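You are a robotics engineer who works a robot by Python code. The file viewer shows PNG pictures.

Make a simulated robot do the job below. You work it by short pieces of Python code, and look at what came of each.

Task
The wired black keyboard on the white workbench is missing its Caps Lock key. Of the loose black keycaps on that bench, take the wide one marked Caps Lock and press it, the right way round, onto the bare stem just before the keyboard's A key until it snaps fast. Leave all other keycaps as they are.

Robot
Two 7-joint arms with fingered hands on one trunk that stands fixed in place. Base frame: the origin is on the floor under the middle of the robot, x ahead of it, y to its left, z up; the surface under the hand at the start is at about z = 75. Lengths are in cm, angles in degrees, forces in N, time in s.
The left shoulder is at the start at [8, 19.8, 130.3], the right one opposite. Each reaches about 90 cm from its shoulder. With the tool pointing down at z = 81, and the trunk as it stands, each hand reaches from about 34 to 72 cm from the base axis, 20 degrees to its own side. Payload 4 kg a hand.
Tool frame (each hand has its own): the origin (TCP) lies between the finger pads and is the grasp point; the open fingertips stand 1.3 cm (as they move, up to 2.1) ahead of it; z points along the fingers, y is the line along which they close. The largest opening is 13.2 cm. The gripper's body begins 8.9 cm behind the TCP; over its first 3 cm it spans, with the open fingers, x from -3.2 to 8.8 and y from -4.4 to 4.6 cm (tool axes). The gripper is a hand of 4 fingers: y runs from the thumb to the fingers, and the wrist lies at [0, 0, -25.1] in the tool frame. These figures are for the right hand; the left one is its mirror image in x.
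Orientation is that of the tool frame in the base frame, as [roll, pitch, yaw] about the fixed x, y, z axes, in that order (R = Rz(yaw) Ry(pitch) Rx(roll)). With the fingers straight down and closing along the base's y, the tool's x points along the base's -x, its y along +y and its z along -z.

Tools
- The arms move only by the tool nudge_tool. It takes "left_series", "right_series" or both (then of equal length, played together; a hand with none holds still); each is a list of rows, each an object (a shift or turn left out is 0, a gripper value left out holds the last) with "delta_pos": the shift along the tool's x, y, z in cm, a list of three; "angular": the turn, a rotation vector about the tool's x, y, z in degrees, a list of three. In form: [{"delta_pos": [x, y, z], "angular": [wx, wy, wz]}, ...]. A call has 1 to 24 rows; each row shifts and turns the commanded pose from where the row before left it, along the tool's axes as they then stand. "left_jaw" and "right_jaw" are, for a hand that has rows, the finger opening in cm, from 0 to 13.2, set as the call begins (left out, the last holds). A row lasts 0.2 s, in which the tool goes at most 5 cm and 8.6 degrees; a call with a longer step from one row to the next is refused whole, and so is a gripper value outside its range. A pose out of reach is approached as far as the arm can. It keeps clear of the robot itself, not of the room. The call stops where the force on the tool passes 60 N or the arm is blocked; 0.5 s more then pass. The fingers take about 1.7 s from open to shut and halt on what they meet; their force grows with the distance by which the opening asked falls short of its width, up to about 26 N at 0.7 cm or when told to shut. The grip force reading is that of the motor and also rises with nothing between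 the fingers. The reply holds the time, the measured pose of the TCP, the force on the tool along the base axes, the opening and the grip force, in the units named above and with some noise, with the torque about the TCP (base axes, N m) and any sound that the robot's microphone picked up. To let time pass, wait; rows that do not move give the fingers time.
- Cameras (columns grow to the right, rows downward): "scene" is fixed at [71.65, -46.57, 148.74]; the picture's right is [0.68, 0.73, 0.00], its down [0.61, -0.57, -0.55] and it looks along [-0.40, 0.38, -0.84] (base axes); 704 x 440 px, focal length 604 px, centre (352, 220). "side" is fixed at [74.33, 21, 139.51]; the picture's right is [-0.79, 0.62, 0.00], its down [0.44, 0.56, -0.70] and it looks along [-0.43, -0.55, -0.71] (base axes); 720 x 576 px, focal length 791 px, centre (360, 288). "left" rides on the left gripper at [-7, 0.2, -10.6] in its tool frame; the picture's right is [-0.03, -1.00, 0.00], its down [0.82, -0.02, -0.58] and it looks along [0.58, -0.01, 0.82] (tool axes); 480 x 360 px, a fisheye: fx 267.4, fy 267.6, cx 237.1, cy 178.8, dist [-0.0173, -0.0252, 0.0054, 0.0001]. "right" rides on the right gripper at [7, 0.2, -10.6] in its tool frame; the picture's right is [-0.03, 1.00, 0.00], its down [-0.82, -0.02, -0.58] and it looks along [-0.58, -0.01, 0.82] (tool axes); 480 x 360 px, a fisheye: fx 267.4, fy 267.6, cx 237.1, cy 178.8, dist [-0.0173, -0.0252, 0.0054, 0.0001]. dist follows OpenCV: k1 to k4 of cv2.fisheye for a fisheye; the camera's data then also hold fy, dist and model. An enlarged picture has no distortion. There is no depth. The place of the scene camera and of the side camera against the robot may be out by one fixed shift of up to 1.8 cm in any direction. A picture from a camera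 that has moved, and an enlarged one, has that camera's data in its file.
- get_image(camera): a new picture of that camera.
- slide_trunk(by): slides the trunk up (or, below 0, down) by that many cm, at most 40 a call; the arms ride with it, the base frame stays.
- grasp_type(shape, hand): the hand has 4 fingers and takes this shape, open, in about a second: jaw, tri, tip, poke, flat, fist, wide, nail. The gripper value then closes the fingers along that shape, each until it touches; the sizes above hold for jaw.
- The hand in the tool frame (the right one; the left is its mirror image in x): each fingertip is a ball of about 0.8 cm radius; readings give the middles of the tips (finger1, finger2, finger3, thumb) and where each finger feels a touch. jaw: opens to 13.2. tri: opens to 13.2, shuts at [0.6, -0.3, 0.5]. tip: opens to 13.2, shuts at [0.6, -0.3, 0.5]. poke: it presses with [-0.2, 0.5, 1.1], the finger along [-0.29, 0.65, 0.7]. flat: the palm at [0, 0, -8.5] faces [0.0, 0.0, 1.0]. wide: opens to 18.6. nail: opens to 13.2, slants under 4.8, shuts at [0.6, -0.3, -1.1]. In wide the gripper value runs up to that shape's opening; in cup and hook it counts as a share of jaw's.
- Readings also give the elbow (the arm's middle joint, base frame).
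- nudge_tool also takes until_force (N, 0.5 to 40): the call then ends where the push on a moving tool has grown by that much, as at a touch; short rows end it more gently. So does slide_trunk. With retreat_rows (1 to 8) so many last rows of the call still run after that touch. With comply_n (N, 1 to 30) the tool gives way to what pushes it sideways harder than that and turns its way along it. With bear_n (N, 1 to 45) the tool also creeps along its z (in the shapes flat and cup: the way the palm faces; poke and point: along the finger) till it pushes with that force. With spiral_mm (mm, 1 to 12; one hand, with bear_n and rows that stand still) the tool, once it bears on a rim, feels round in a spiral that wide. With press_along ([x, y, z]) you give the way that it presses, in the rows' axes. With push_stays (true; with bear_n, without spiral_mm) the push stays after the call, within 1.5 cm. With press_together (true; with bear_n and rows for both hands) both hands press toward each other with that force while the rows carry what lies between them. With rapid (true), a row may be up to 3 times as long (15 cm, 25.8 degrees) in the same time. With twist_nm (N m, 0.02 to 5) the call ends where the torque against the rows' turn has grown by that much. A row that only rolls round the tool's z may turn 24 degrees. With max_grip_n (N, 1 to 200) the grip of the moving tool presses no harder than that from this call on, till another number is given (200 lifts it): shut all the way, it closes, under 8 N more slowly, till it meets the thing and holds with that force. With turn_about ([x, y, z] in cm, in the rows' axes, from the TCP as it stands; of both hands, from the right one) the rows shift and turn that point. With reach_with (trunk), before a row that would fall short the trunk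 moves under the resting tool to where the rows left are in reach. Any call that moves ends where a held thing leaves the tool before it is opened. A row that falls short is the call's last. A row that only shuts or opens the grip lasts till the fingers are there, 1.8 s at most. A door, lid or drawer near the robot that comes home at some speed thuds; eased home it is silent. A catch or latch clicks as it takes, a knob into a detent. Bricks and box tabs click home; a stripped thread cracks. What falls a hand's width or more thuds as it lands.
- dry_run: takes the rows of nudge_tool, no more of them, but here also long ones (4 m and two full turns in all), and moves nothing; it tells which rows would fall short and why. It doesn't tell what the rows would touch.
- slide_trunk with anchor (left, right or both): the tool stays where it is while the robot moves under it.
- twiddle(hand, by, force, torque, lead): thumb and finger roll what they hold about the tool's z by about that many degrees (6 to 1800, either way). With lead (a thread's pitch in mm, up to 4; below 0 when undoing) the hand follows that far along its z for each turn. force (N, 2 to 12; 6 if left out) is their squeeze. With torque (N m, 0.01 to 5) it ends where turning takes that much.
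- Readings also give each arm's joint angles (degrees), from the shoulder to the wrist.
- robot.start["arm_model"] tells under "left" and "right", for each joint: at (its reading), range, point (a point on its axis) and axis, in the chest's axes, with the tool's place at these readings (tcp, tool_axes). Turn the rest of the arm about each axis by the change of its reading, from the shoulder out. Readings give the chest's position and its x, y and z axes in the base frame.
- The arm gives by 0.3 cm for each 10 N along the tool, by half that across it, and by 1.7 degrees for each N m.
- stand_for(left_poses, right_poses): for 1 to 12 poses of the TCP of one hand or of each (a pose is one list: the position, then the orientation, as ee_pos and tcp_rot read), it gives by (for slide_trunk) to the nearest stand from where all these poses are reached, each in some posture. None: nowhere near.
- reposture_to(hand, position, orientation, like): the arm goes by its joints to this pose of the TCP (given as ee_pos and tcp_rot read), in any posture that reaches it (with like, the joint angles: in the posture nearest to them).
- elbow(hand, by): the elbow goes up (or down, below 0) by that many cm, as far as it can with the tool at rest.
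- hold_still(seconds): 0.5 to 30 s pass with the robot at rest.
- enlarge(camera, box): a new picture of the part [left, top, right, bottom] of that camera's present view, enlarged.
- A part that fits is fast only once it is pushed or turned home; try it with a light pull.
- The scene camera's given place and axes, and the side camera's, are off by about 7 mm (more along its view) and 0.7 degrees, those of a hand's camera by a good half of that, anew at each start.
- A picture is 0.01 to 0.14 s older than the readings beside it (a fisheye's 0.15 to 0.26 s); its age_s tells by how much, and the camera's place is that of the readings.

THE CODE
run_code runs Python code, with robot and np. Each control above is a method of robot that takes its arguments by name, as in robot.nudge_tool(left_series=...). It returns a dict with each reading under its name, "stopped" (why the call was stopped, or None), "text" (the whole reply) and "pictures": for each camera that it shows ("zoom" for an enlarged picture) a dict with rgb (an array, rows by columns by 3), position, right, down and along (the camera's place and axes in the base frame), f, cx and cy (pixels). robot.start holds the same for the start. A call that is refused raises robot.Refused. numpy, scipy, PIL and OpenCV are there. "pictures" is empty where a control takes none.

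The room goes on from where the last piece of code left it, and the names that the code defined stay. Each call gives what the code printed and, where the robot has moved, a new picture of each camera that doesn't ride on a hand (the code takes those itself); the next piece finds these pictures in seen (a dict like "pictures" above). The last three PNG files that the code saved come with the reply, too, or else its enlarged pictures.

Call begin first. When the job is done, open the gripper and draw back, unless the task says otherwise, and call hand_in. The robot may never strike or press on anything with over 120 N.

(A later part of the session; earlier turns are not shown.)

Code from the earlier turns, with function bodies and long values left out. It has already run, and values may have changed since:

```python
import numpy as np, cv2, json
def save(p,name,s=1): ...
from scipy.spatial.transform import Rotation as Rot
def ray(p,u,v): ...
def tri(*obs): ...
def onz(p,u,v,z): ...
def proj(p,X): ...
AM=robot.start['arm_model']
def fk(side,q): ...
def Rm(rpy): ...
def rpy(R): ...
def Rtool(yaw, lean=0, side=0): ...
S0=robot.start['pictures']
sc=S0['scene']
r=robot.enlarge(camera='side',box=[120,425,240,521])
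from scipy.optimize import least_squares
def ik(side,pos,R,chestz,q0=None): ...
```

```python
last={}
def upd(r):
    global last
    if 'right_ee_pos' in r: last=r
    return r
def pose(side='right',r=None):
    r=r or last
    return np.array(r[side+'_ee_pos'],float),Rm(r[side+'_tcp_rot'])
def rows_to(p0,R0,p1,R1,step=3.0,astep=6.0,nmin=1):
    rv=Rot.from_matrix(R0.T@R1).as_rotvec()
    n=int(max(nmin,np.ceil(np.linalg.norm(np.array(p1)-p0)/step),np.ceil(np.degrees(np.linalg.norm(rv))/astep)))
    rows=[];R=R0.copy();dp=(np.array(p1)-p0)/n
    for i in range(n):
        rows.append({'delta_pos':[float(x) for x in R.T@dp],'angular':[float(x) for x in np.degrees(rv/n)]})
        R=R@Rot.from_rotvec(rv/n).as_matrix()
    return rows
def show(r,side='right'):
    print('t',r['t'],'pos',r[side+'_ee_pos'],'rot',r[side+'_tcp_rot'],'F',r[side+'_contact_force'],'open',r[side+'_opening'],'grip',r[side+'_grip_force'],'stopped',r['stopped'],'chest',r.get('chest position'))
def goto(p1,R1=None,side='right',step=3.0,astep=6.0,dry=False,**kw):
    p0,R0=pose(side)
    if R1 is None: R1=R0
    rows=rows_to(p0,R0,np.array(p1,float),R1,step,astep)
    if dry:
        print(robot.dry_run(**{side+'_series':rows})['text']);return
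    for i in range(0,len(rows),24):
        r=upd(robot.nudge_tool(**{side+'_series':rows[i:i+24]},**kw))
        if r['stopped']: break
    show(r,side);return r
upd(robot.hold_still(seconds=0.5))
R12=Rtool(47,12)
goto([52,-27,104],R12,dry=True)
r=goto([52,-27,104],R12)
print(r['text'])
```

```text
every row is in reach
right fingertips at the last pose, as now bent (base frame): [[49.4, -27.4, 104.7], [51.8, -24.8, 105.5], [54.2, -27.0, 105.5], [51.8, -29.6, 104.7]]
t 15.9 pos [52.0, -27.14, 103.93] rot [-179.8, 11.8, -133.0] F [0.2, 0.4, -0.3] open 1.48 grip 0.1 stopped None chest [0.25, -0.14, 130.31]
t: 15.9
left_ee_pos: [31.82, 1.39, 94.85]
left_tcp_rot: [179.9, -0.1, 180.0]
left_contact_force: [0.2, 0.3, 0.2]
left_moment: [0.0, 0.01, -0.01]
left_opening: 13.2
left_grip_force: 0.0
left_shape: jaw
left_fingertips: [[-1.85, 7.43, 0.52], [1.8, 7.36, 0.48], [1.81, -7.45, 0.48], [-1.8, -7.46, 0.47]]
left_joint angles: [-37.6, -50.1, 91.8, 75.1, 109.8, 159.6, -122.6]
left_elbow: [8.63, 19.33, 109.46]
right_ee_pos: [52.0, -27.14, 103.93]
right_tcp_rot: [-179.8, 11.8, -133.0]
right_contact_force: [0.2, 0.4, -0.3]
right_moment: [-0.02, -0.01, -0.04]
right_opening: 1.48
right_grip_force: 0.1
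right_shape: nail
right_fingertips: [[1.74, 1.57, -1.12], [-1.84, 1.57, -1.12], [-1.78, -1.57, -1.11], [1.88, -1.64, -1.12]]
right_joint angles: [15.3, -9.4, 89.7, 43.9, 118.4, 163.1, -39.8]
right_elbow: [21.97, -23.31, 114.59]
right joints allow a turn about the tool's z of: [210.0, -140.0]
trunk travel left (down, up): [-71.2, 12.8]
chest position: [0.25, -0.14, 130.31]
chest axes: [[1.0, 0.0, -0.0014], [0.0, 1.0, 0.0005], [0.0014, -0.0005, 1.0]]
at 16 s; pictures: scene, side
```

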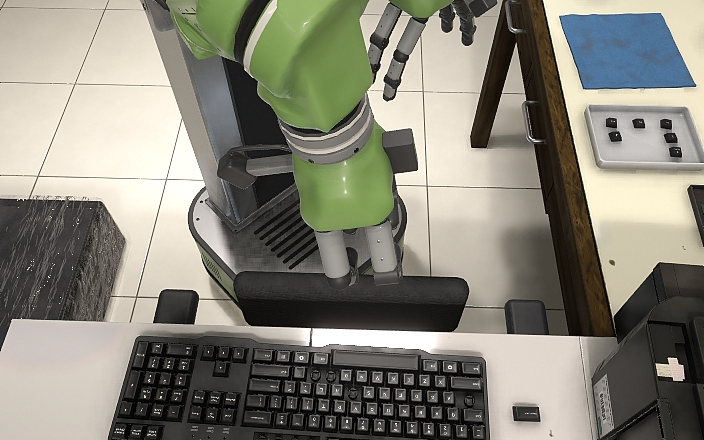

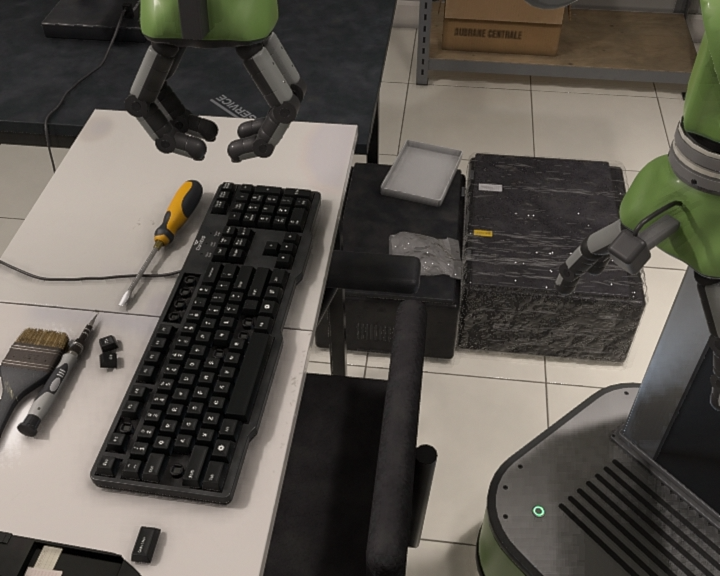

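```python
def zoom(cam,box,name=None,s=1.5,gamma=None):
    r=robot.enlarge(camera=cam,box=[int(round(b)) for b in box]);p=r['pictures']['zoom']
    if name:
        a=np.asarray(p['rgb']).astype(float)
        if gamma: a=255*(a/255)**gamma
        save({'rgb':a},name,s)
    return p
def zoomat(cam,X,name=None,w=120,s=1.5,gamma=None):
    if cam in('left','right'): base=robot.get_image(camera=cam)['pictures'][cam]
    else: base=S0[cam]
    u,v=proj(base,X);H,W=base['rgb'].shape[:2]
    h=w*H/W if cam in('side','scene') else w
    l=np.clip(u-w/2,0,W-w);t=np.clip(v-h/2,0,H-h)
    return zoom(cam,[l,t,l+w,t+h],name,s,gamma)
za=zoom('side',[150,80,280,184],'a.png',1.5,0.6)
zb=zoom('scene',[305,225,425,300],'b.png',1.5,0.6)
p,R=pose()
for t in last['right_fingertips']:
    X=p+R@np.array(t);print(X,proj(za,X)*1.5,proj(zb,X)*1.5)
r=upd(robot.slide_trunk(by=-18));show(r);show(r,'left')
r=robot.get_image(camera='right'); save(r['pictures']['right'],'c.png',2)
```

```text
[ 49.53 -27.48 104.67] [653.1  305.26] [290.97 -59.24]
[ 51.92 -24.92 105.4 ] [564.97 451.69] [ 646.21 -101.37]
[ 54.18 -27.1  105.39] [225.44 431.88] [649.   173.37]
[ 51.78 -29.77 104.65] [324.25 282.49] [273.37 220.3 ]
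t 18.6 pos [51.95, -27.12, 86.13] rot [-179.8, 12.0, -132.9] F [-0.8, 0.1, -0.3] open 1.48 grip 0.1 stopped None chest [0.19, -0.05, 112.68]
t 18.6 pos [31.74, 1.41, 76.87] rot [180.0, -0.1, 180.0] F [-0.2, -0.6, 0.6] open 13.2 grip 0.0 stopped None chest [0.19, -0.05, 112.68]
at 19 s; pictures: scene, side, a.png, b.png, c.png
```

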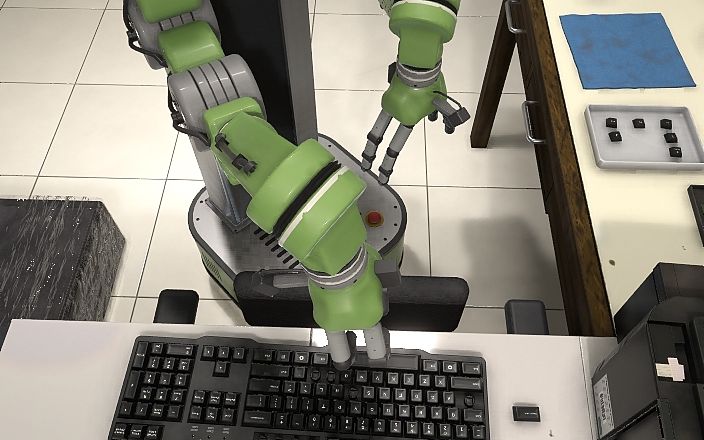

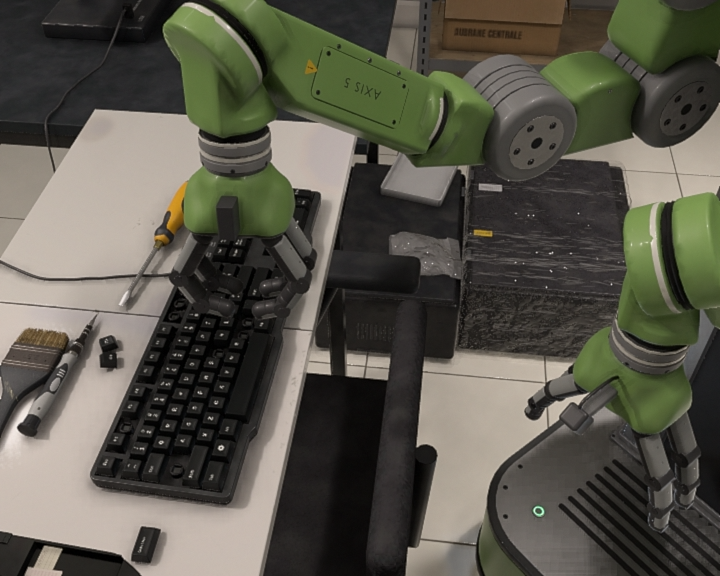

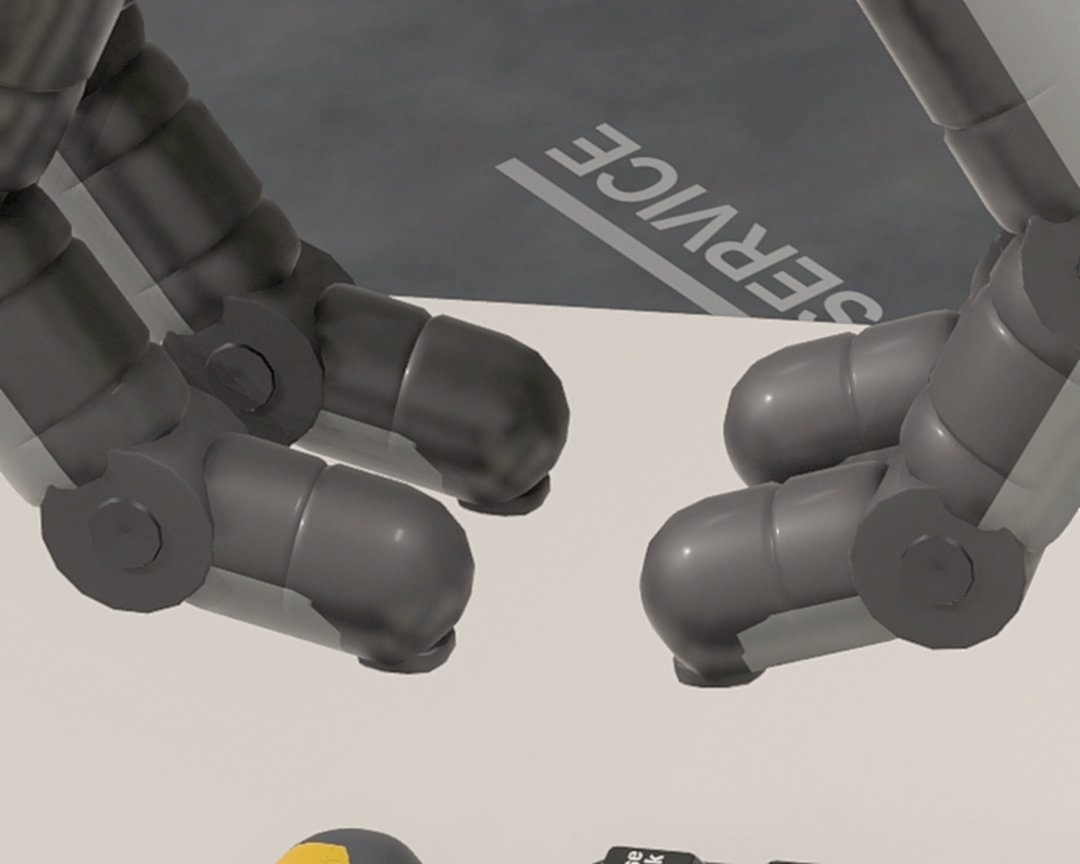

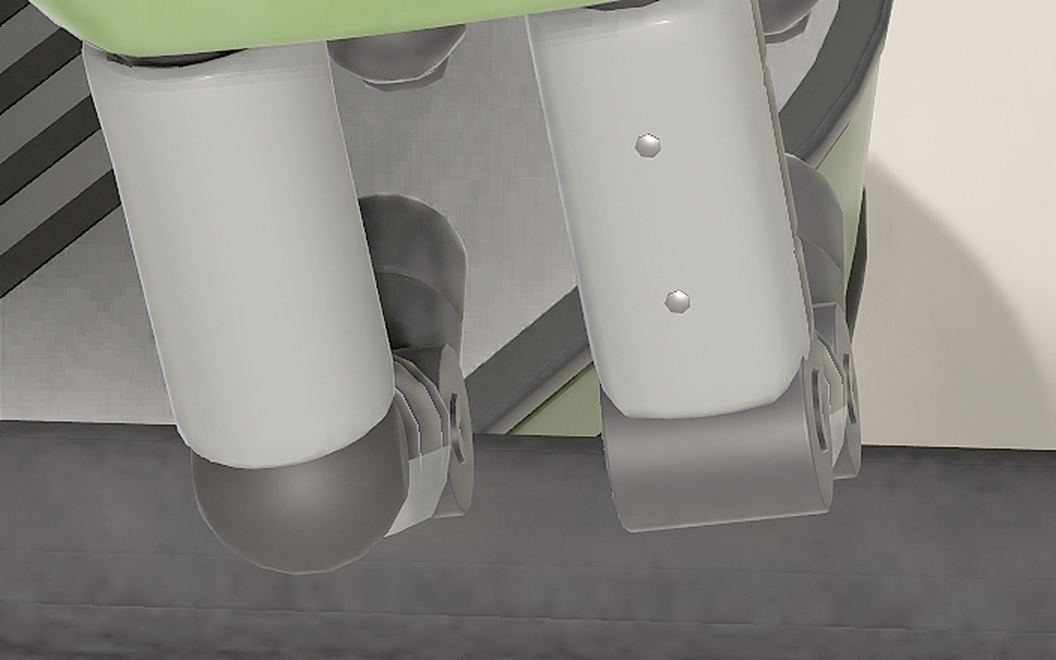

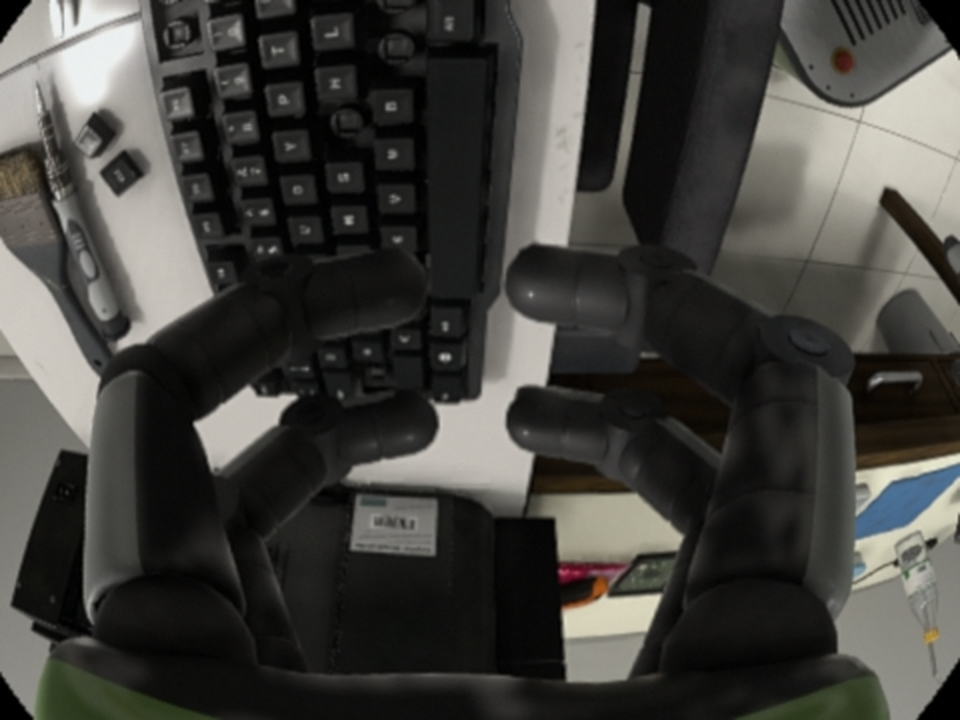

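```python
upd(robot.grasp_type(shape='tip',hand='right'))
r=goto([62,-23,85],R12,right_jaw=7.0)
r=upd(robot.slide_trunk(by=-4));show(r)
print(r['right_joint angles'])
V={}
def look(name,X,w=110,s=2,gamma=0.7):
    upd(robot.hold_still(seconds=0.5))
    p=zoomat('right',X,name+'.png',w,s,gamma);p['tcp']=pose();V[name]=p;return p
look('s1',[64.3,-21,75.2]);look('c1',[70.3,-16.5,74.6],w=80)
r=robot.get_image(camera='right'); save(r['pictures']['right'],'c.png',2)
```

```text
t 21.0 pos [62.19, -23.1, 84.97] rot [-179.9, 11.9, -132.9] F [0.4, -0.1, 0.2] open 6.79 grip 2.7 stopped None chest [0.25, -0.01, 112.96]
t 22.1 pos [62.22, -23.02, 80.95] rot [-179.8, 12.0, -132.9] F [-0.7, -0.7, 0.0] open 6.94 grip 0.0 stopped None chest [0.22, -0.04, 109.1]
[8.0, 18.7, 61.4, 39.1, 132.1, 145.7, -18.9]
at 23 s; pictures: scene, side, s1.png, c1.png, c.png
```

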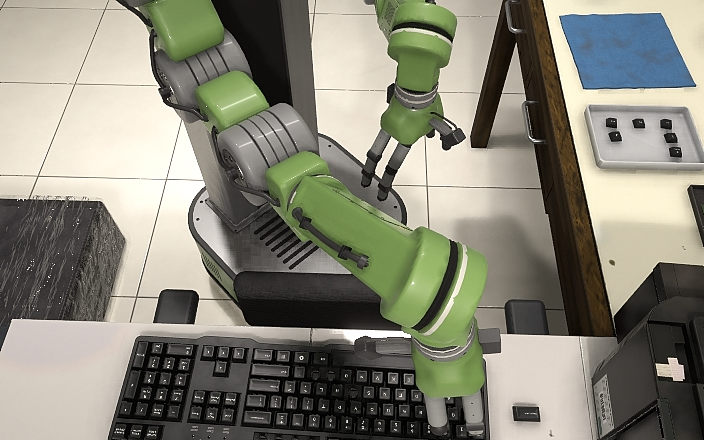

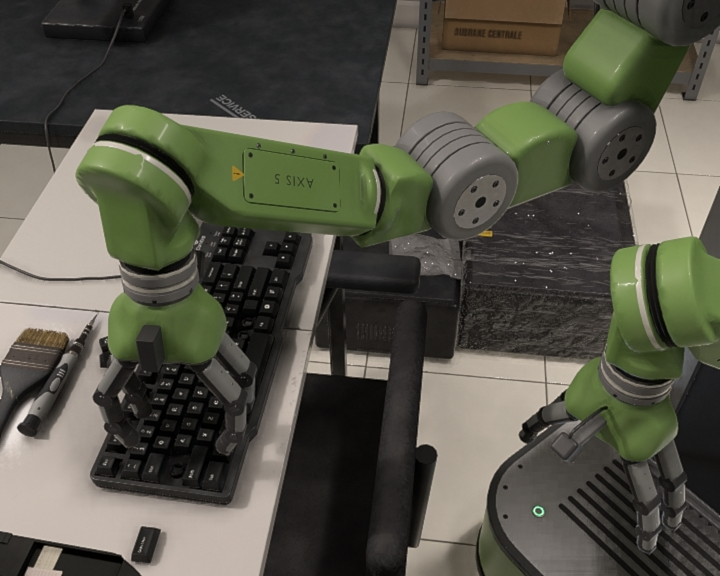

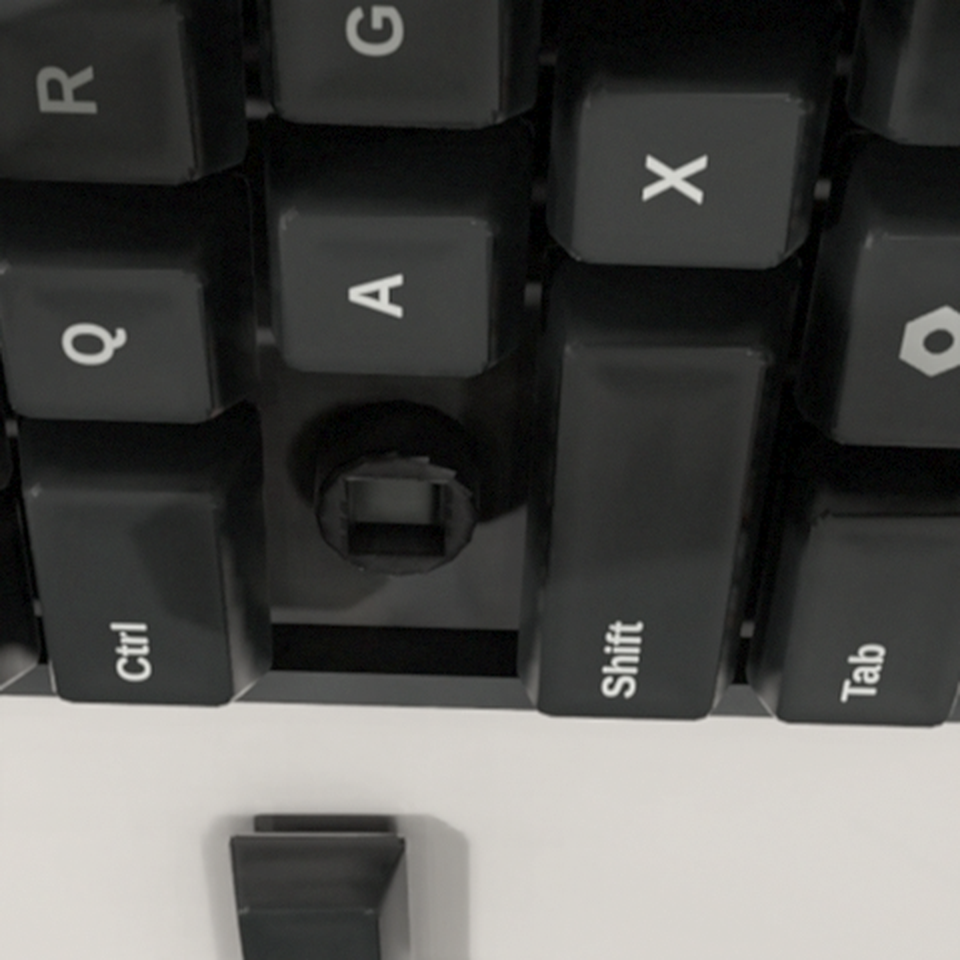

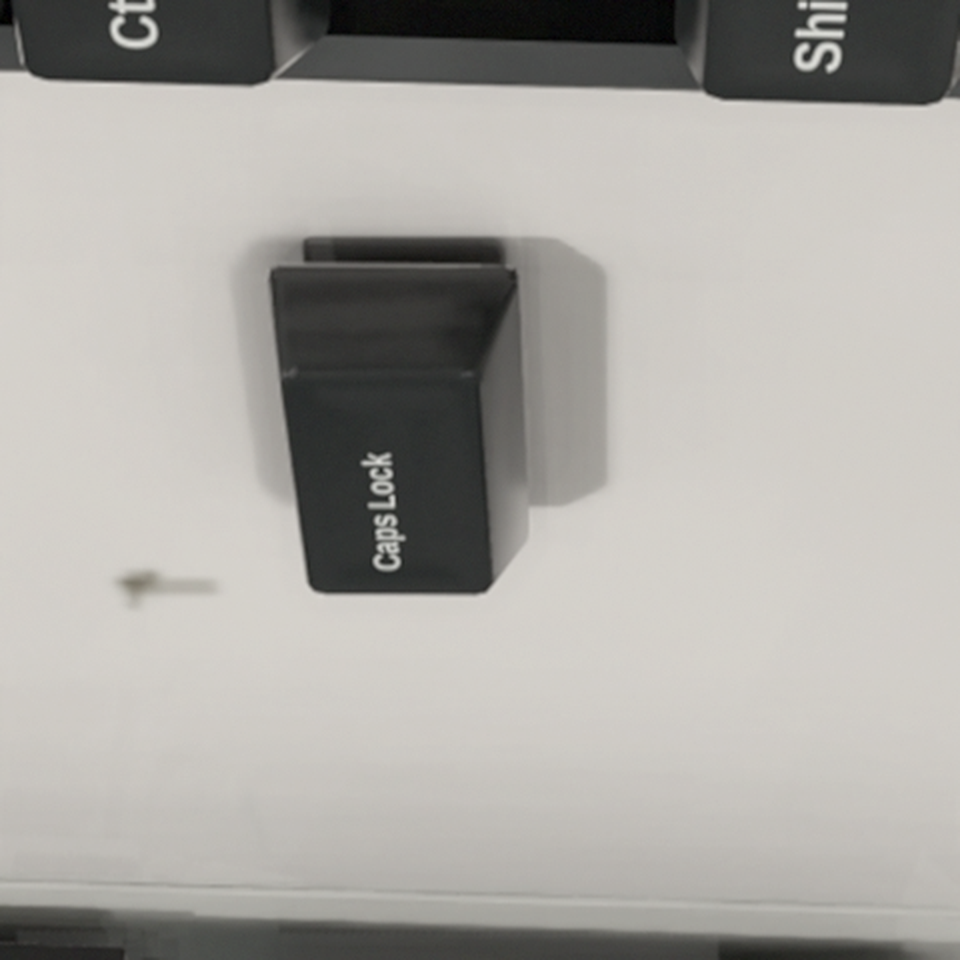

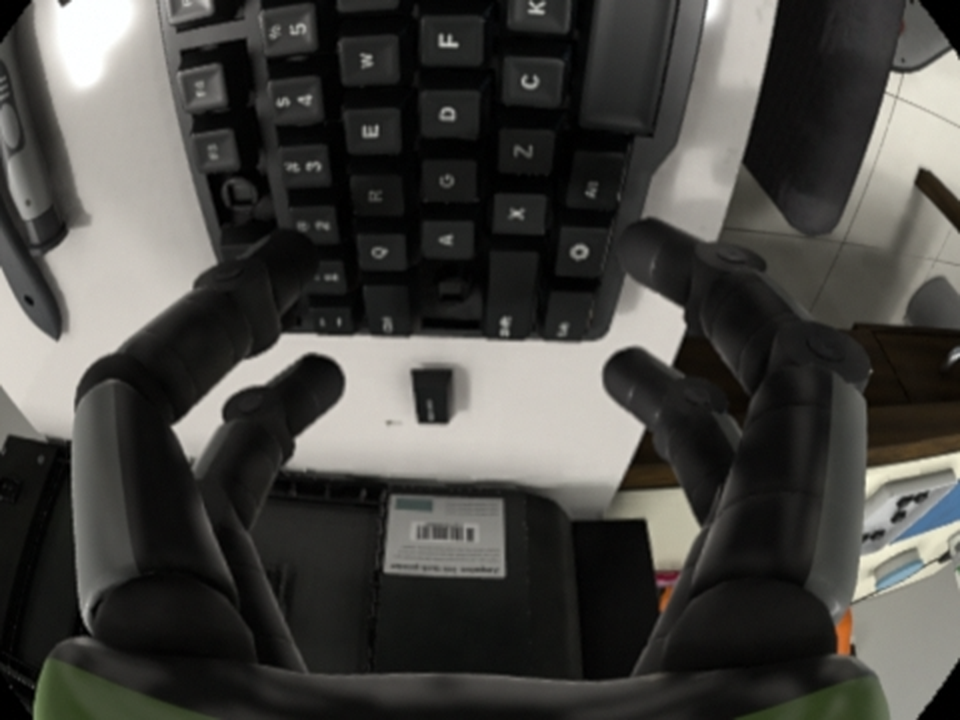

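```python
U=np.array([np.cos(np.radians(47)),np.sin(np.radians(47)),0]);W=np.array([U[1],-U[0],0]) # U: toward keyboard's left end; W: toward F row
r=goto(np.array([62.2,-23,81])+U*6.5+W*0+[0,0,1],R12,step=2)
look('s2',[64.3,-21,75.2]);look('c2',[70.3,-16.5,74.6],w=80)
r=goto(np.array([62.2,-23,81])+U*4-W*4.5+[0,0,0],R12,step=2,right_jaw=10)
p=look('s3',[67,-19,75.2],w=170)
print(r['right_joint angles'])
```

```text
t 24.5 pos [66.55, -18.15, 81.97] rot [179.9, 12.0, -133.0] F [-0.6, 0.2, 0.0] open 6.95 grip 0.1 stopped None chest [0.27, -0.05, 109.1]
t 26.6 pos [61.67, -17.11, 81.26] rot [179.8, 12.0, -133.1] F [0.9, -0.3, 0.3] open 9.91 grip 0.0 stopped None chest [0.25, 0.01, 109.1]
[1.3, 16.6, 62.3, 41.9, 129.8, 147.7, -13.8]
at 27 s; pictures: scene, side, s2.png, c2.png, s3.png
```

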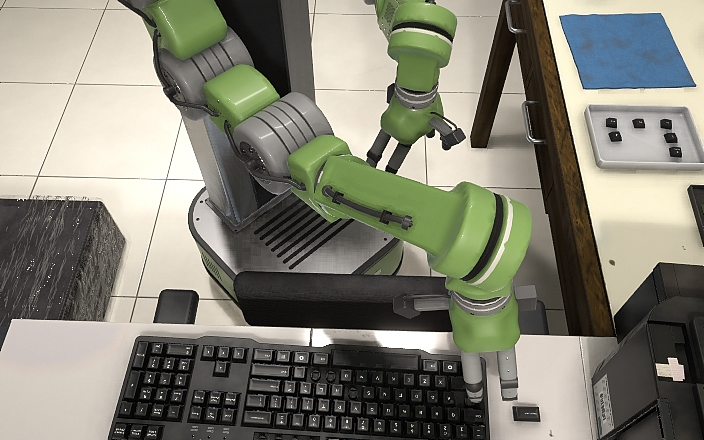

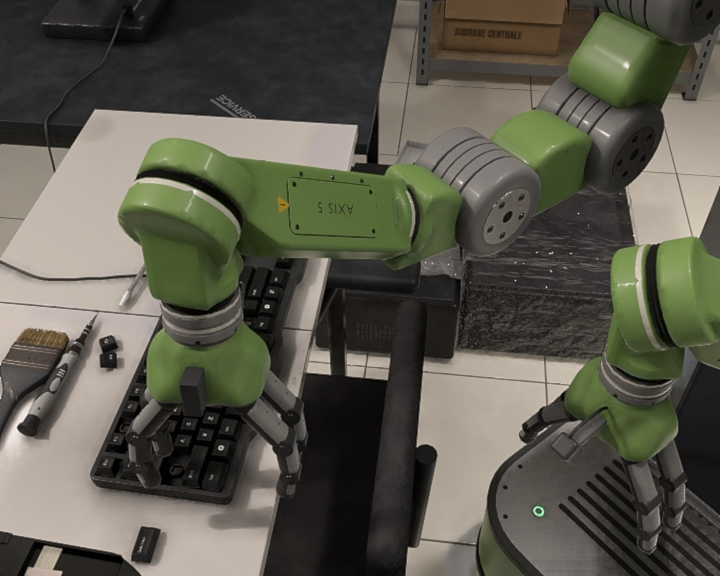

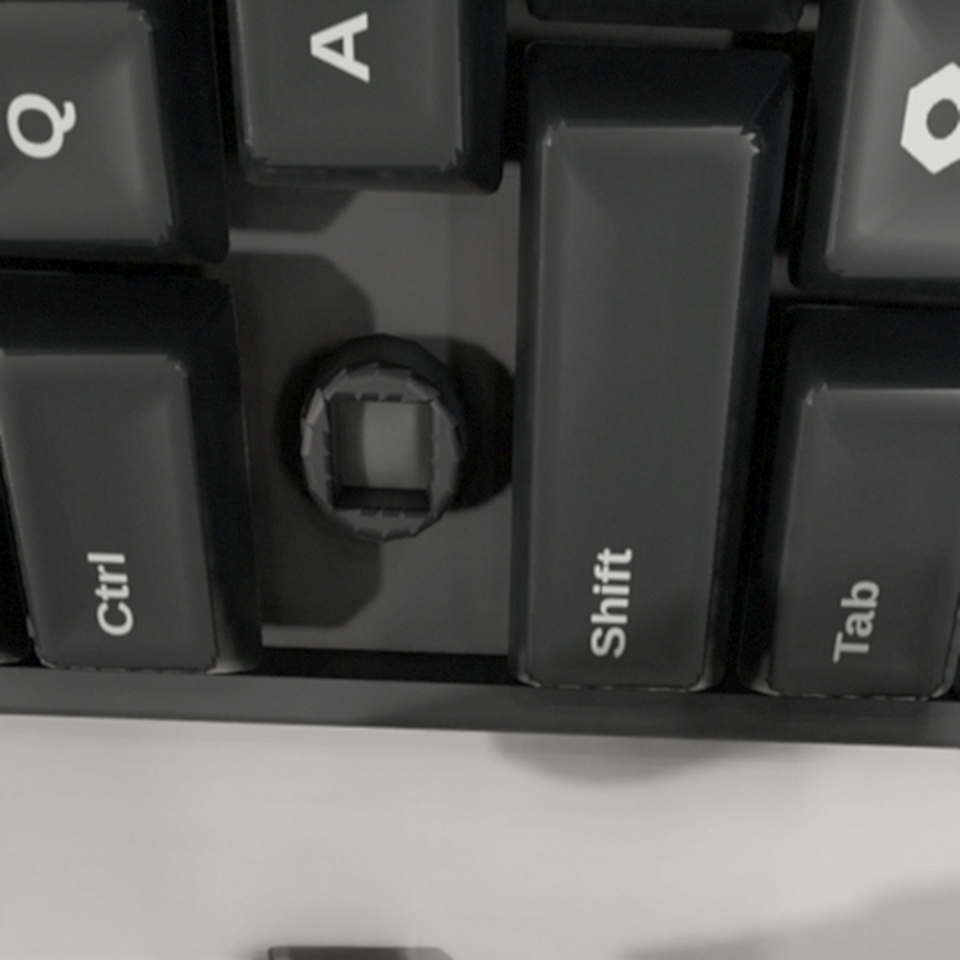

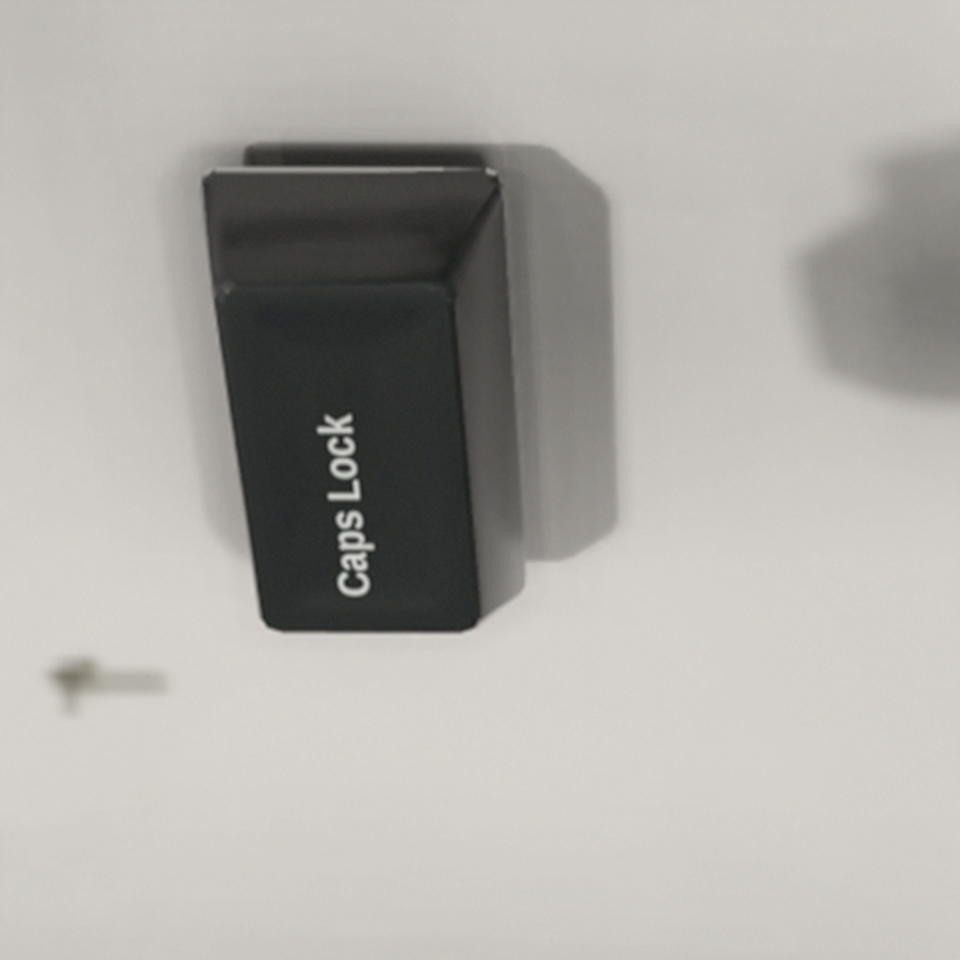

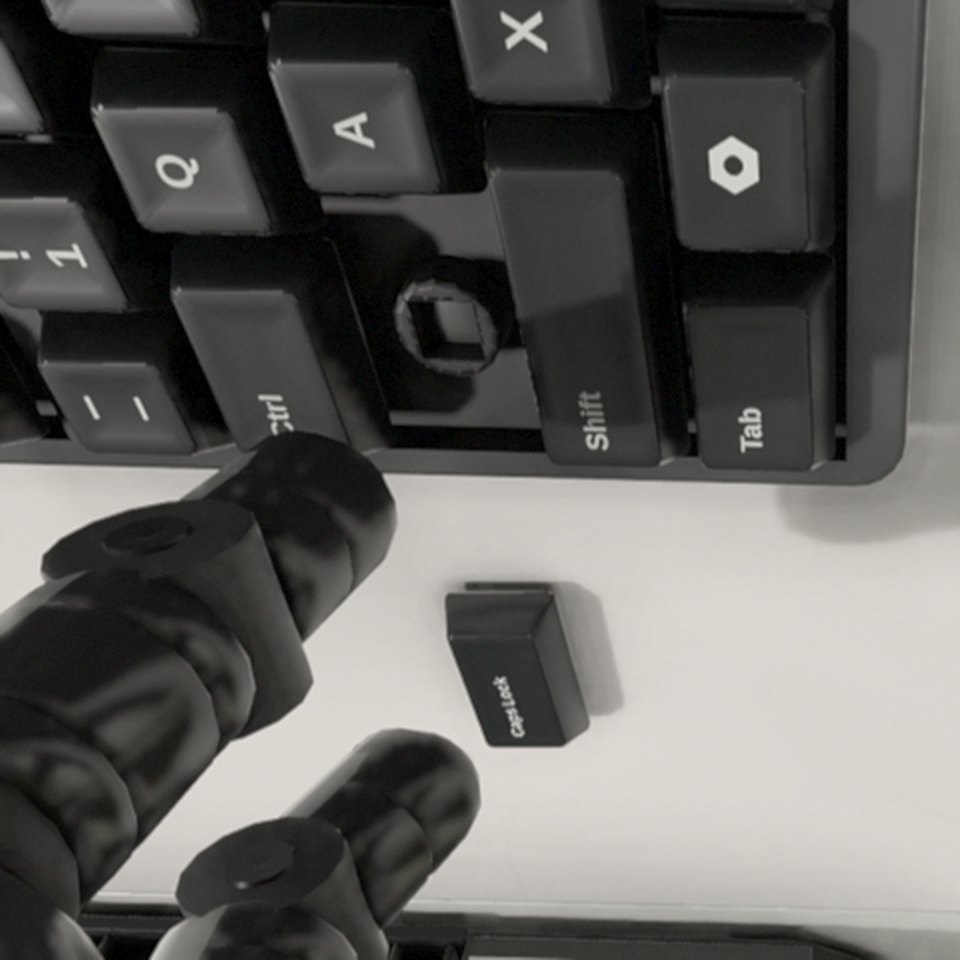

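```python
def T(**kw):
    return tri(*[(V[k],(u+.5)/2-.5,(v+.5)/2-.5) for k,(u,v) in kw.items()])
O=np.array([64.3,-21,0])
def uw(X): X=np.array(X)-O;return np.array([X@U,X@W,X[2]])
F={
'A':dict(s1=(377,295),s2=(340,48),s3=(354,130)),
'Q':dict(s1=(93,344),s2=(41,126),s3=(177,171)),
'win':dict(s1=(938,341),s2=(943,118),s3=(733,165)),
'Shift':dict(s1=(622,660),s2=(611,603),s3=(593,421)),
'Tab':dict(s1=(865,672),s2=(855,621),s3=(751,429)),
'Ctrl':dict(s1=(131,652),s2=(112,594)),
'X':dict(s1=(676,179),s3=(525,31)),
'hole1':dict(s1=(347,478),s2=(333,396),s3=(408,301)),
'hole2':dict(s1=(444,481),s2=(432,400),s3=(470,301)),
'hole3':dict(s1=(445,558),s2=(430,511),s3=(484,359)),
'hole4':dict(s1=(350,556),s2=(335,506),s3=(422,357)),
'ShiftTL':dict(s1=(566,345),s2=(548,125),s3=(492,168)),
'ShiftTR':dict(s1=(766,350),s2=(755,133),s3=(620,171)),
'ShiftBL':dict(s1=(538,715),s2=(530,687),s3=(553,463)),
'ShiftBR':dict(s1=(710,718),s2=(708,691),s3=(660,465)),
'CtrlTR':dict(s1=(215,490),s2=(186,356),s3=(295,290)),
'CtrlBR':dict(s1=(232,705),s2=(217,671)),
'CtrlbaseBR':dict(s1=(272,668),s2=(262,667),s3=(391,447)),
'CtrlbaseTR':dict(s1=(260,420),s2=(232,280),s3=(333,238)),
'ShiftbaseBL':dict(s1=(518,678),s2=(508,675)),
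'capT1':dict(c1=(283,372),c2=(216,286),s3=(448,637)),
'capT2':dict(c1=(478,372),c2=(453,286),s3=(535,637)),
'capT3':dict(c1=(491,594),c2=(481,631),s3=(566,747)),
'capT4':dict(c1=(310,594),c2=(264,632),s3=(487,747)),
'capB1':dict(c1=(271,267),c2=(203,171),s3=(445,594)),
'capB2':dict(c1=(517,267),c2=(499,169),s3=(553,591)),
'capB3':dict(c1=(529,540),c2=(526,590),s3=(590,728)),
'foot1':dict(c1=(304,238),c2=(245,144),s3=(465,582)),
'foot2':dict(c1=(503,238),c2=(484,145),s3=(550,583)),
'label':dict(c1=(383,512),c2=(345,505),s3=(509,707)),
'stain':dict(c1=(135,582),c2=(73,676)),
}
G={}
for k,v in F.items():
    X,e=T(**v);G[k]=X;print(k,X,uw(X),e)
```

```text
A [ 62.41 -24.08  77.44] [-3.54  0.71 77.44] [0.11, 0.04, 0.06]
Q [ 64.07 -25.15  77.44] [-3.19  2.66 77.44] [0.09, 0.03, 0.06]
win [ 59.94 -21.2   77.51] [-3.12 -3.05 77.51] [0.13, 0.05, 0.08]
Shift [ 63.44 -20.47  77.53] [-0.2  -0.99 77.53] [0.11, 0.05, 0.06]
Tab [ 62.19 -19.05  77.51] [-0.01 -2.87 77.51] [0.13, 0.07, 0.06]
Ctrl [ 66.18 -23.1   77.34] [-0.25  2.81 77.34] [0.05, 0.05]
X [ 60.32 -23.4   77.63] [-4.47 -1.27 77.63] [0.09, 0.09]
hole1 [ 64.13 -22.75  76.73] [-1.39  1.07 76.73] [0.09, 0.02, 0.07]
hole2 [ 63.61 -22.23  76.75] [-1.37  0.34 76.75] [0.09, 0.03, 0.06]
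hole3 [ 64.16 -21.71  76.77] [-0.61  0.38 76.77] [0.1, 0.06, 0.05]
hole4 [ 64.65 -22.25  76.79] [-0.68  1.11 76.79] [0.09, 0.05, 0.05]
ShiftTL [ 61.76 -22.91  77.46] [-3.13 -0.56 77.46] [0.1, 0.04, 0.05]
ShiftTR [ 60.82 -21.96  77.5 ] [-3.08 -1.89 77.5 ] [0.13, 0.07, 0.07]
ShiftBL [ 64.35 -20.44  77.47] [ 0.44 -0.35 77.47] [0.09, 0.06, 0.06]
ShiftBR [ 63.35 -19.5   77.56] [ 0.45 -1.71 77.56] [0.11, 0.06, 0.08]
CtrlTR [ 64.45 -23.73  77.43] [-1.89  1.97 77.43] [0.08, 0.03, 0.05]
CtrlBR [ 66.07 -22.17  77.33] [ 0.36  2.09 77.33] [0.06, 0.06]
CtrlbaseBR [ 65.99 -21.89  76.87] [ 0.5   1.85 76.87] [0.12, 0.05, 0.08]
CtrlbaseTR [ 64.   -23.72  76.94] [-2.19  1.63 76.94] [0.05, 0.05, 0.02]
ShiftbaseBL [ 64.67 -20.31  76.67] [ 0.75 -0.2  76.67] [0.07, 0.07]
capT1 [ 69.34 -19.41  75.98] [ 4.6   2.6  75.98] [0.08, 0.04, 0.04]
capT2 [ 68.39 -18.44  75.95] [ 4.66  1.24 75.95] [0.08, 0.04, 0.04]
capT3 [ 70.14 -16.64  76.06] [ 7.17  1.29 76.06] [0.08, 0.06, 0.05]
capT4 [ 71.12 -17.6   76.05] [ 7.14  2.67 76.05] [0.08, 0.06, 0.05]
capB1 [ 69.19 -19.73  75.3 ] [ 4.27  2.71 75.3 ] [0.09, 0.04, 0.05]
capB2 [ 67.94 -18.53  75.3 ] [ 4.29  0.98 75.3 ] [0.09, 0.05, 0.05]
capB3 [ 70.13 -16.28  75.37] [ 7.42  1.04 75.37] [0.09, 0.06, 0.05]
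foot1 [ 69.07 -19.55  74.96] [ 4.32  2.5  74.96] [0.07, 0.04, 0.04]
foot2 [ 68.04 -18.58  75.01] [ 4.32  1.08 75.01] [0.09, 0.04, 0.06]
label [ 70.   -17.88  76.03] [ 6.17  2.04 76.03] [0.08, 0.05, 0.05]
stain [ 73.43 -17.57  74.72] [ 8.74  4.34 74.72] [0.03, 0.03]
at 27 s; pictures: none, as the robot has not moved
```

```python
pL,RL=pose('left');print(pL,last['left_joint angles'],last['right_elbow'])
RL1=Rtool(134,0);RL2=Rtool(134,-65)
W2=np.array([np.cos(np.radians(-46)),np.sin(np.radians(-46)),0])
camL=np.array([65.5,-20.5,79.3])-27*W2
pL2=camL-RL2@np.array([-7,0.2,-10.6]);print(camL,pL2,pL2-25.1*RL2[:,2])
print(ik('left',pL2,RL2,109.1,[-37,-20,70,60,100,60,11]))
wr=pL-25.1*RL[:,2]
rows=rows_to(pL,RL,pL,RL1,astep=140)
pa,Ra=pL,RL1
for a in [22,44,65]:
    Rb=Rtool(134,-a);pb=wr+25.1*Rb[:,2];rows+=rows_to(pa,Ra,pb,Rb,step=50,astep=90);pa,Ra=pb,Rb
rows+=rows_to(pa,Ra,pL2,RL2,step=50,astep=90)
print(robot.dry_run(left_series=rows)['text'])
```

```text
[31.72  1.42 72.78] [-37.7, -48.1, 87.9, 77.2, 109.2, 160.2, -123.0] [29.9, -20.19, 93.68]
[46.74 -1.08 79.3 ] [55.62 -9.98 81.16] [39.81  6.39 91.77]
(array([-30.02,  15.82, -12.09, 128.73, 163.5 ,  85.47,  55.04]), np.float64(4.292739482967174))
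left hand would fall short: row 5 (row 5: joint 3, 4, 5 at its end (1 is at the shoulder); short by 8.7 cm and 1.0 degrees; another posture of the arm reaches the last pose; with reach_with the robot looks for a place from which the rows are in reach)
left fingertips at the last pose, as now bent (base frame): [[50.0, -14.8, 79.4], [51.1, -15.9, 82.7], [61.7, -5.6, 82.7], [60.7, -4.5, 79.5]]
at 27 s; pictures: scene, side
```

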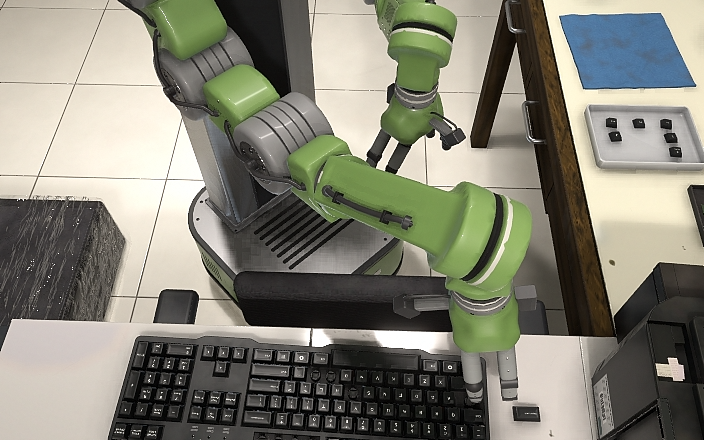

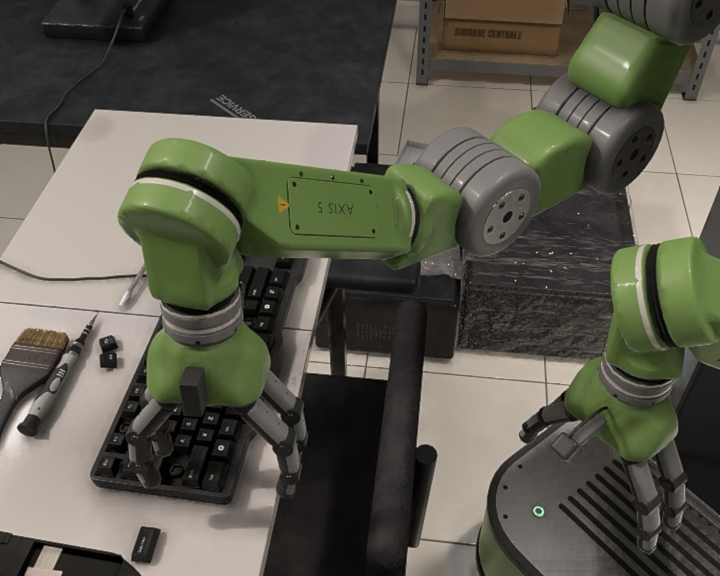

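```python
q0=last['left_joint angles']
for hd in [-46,-35,-25,-15]:
  for ln in [-55,-65,-75]:
    Rb=Rtool(180+hd,ln);pb=camL-Rb@np.array([-7,0.2,-10.6])
    q,e=ik('left',pb,Rb,109.1,[-30,0,30,90,140,90,30]);print(hd,ln,pb,np.round(q),round(e,2))
```

```text
-46 -55 [ 55.71 -10.07  78.95] [-27.  20. -12. 124. 163.  96.  47.] 1.99
-46 -65 [55.62 -9.98 81.16] [-30.  16. -12. 129. 163.  85.  55.] 4.29
-46 -75 [55.26 -9.61 83.32] [-33.  10. -12. 132. 163.  70.  66.] 6.17
-35 -55 [57.26 -8.2  78.95] [-27.  -4.  29. 100. 163.  84.  58.] 0.0
-35 -65 [57.15 -8.12 81.16] [-28.  14. -12. 127. 163.  76.  63.] 1.16
-35 -75 [56.73 -7.83 83.32] [-31.   9. -12. 130. 163.  62.  72.] 2.56
-25 -55 [58.34 -6.26 78.95] [-29.  -4.  28. 101. 153.  84.  69.] 0.0
-25 -65 [58.22 -6.21 81.16] [-29.  -7.  26. 105. 157.  70.  75.] 0.0
-25 -75 [57.75 -5.99 83.32] [-29. -11.  23. 109. 160.  54.  80.] 0.0
-15 -55 [59.06 -4.17 78.95] [-31.  -3.  28. 101. 142.  85.  79.] 0.0
-15 -65 [58.93 -4.14 81.16] [-32.  -6.  25. 106. 143.  72.  86.] 0.0
-15 -75 [58.44 -4.   83.32] [-33.  -9.  22. 109. 142.  58.  95.] 0.0
at 27 s; pictures: none, as the robot has not moved
```

```python
for n,(u,v,z) in dict(trayBot=(614,316,75),trayTop=(660,264,88),prTop=(668,303,91),prBot=(612,358,75)).items():
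    X=onz(sc,u,v,z);print(n,X,uw(X))
hd=-28
RL1=Rtool(180+hd,0);RL2=Rtool(180+hd,-63)
pL2=camL-RL2@np.array([-7,0.2,-10.6]);print(pL2,uw(pL2))
def leftpath(st,ast):
    pL,RL=pose('left');wr=pL-25.1*RL[:,2]
    rows=rows_to(pL,RL,pL,RL1,astep=ast*2.5)
    pa,Ra=pL,RL1
    for a in [21,42,63]:
        Rb=Rtool(180+hd,-a);pb=wr+25.1*Rb[:,2];rows+=rows_to(pa,Ra,pb,Rb,step=st,astep=ast);pa,Ra=pb,Rb
    return rows,pa,Ra
rows,pa,Ra=leftpath(50,90)
print(pa,robot.dry_run(left_series=rows+rows_to(pa,Ra,pL2,RL2,step=50,astep=90))['text'])
rows,pa,Ra=leftpath(3.5,7)
print(len(rows))
r=upd(robot.nudge_tool(left_series=rows,left_jaw=11));show(r,'left');print(r['left_joint angles'])
r=robot.get_image(camera='left'); save(r['pictures']['left'],'c.png',2)
```

```text
trayBot [71.05  1.51 75.  ] [ 21.07 -10.41  75.  ]
trayTop [71.11  2.44 88.  ] [ 21.78 -11.    88.  ]
prTop [74.22 -3.53 91.  ] [19.55 -4.66 91.  ]
prBot [74.15 -3.64 75.  ] [19.42 -4.64 75.  ]
[57.98 -6.83 80.72] [  6.06 -14.29  80.72]
[51.51 -9.08 86.48] every row is in reach
left fingertips at the last pose, as now bent (base frame): [[54.1, -13.1, 79.0], [55.6, -13.8, 82.2], [62.5, -0.8, 82.2], [61.1, 0.0, 79.0]]
20
t 32.2 pos [51.79, -8.59, 86.59] rot [180.0, -63.2, -27.9] F [0.9, -0.5, -0.6] open 11.12 grip 0.1 stopped None chest [0.3, -0.16, 108.76]
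[-37.1, -14.0, 37.9, 112.4, 145.9, 87.4, 71.0]
at 32 s; pictures: scene, side, c.png
```

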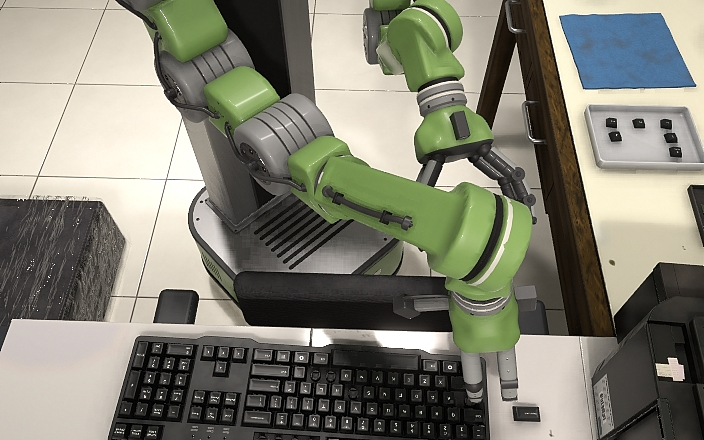

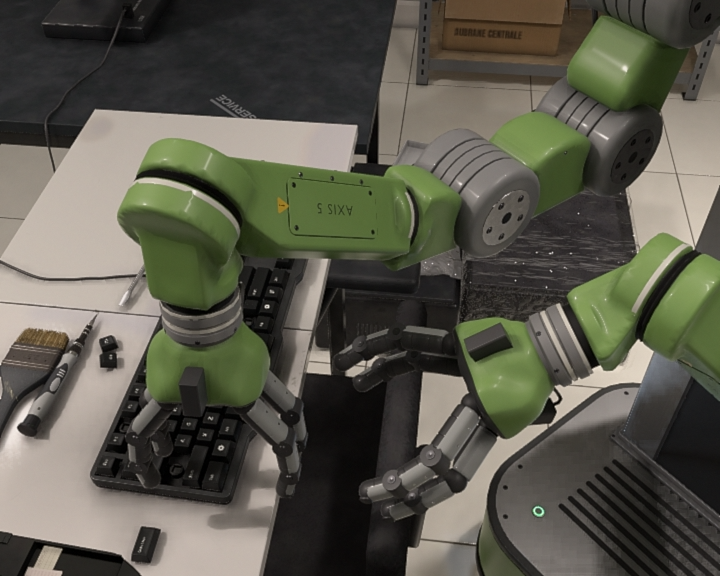

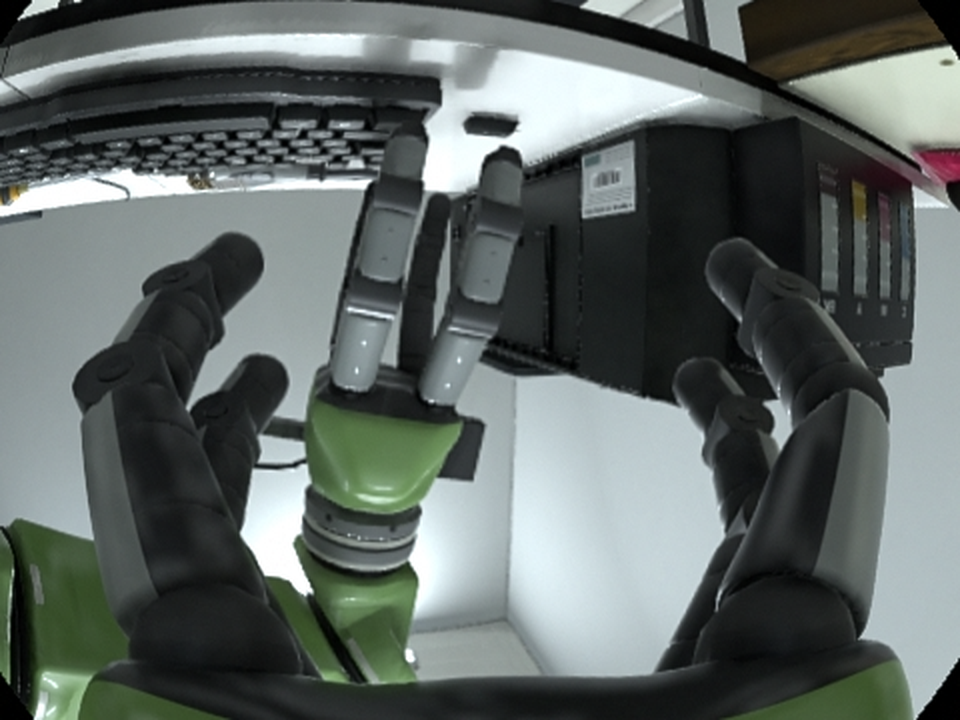

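```python
capC=np.mean([G['capT%d'%i] for i in (1,2,3,4)],axis=0);print(capC)
RG=Rtool(45.6,12)
PT=np.array([1.8,0,0.5])
r=goto(capC+[0,0,4.5]-RG@PT,RG,step=2,right_jaw=4.0)
r=goto(pL2+np.array([-1.0,1.0,-1.0]),RL2,side='left',step=2)
def lookL(name,X,w=60,s=2,gamma=0.7):
    p=zoomat('left',X,None,w);V[name]=p
    a=255*(np.asarray(p['rgb']).astype(float)/255)**gamma
    save({'rgb':a[::-1,::-1]},name+'.png',s);return p
upd(robot.hold_still(seconds=0.5))
p=lookL('l1',capC+[0,0,1.5],w=90);print(p['position'],p['rgb'].shape,p['f'])
look('c3',capC+[0,0,1],w=130)
lookL('l1s',[64.1,-22.2,77],w=90)
```

```text
[ 69.75 -18.02  76.01]
t 33.9 pos [70.59, -16.73, 81.28] rot [-179.9, 12.0, -134.4] F [0.6, 0.0, 0.4] open 4.05 grip 0.0 stopped None chest [0.32, -0.16, 108.77]
t 35.3 pos [56.66, -6.35, 79.81] rot [179.8, -63.0, -27.9] F [-0.3, -1.1, -0.1] open 11.12 grip 0.0 stopped None chest [0.33, -0.03, 108.76]
[45.28 -0.69 78.4 ] (480, 480, 3) 1312.3
at 36 s; pictures: scene, side, l1.png, c3.png, l1s.png
```

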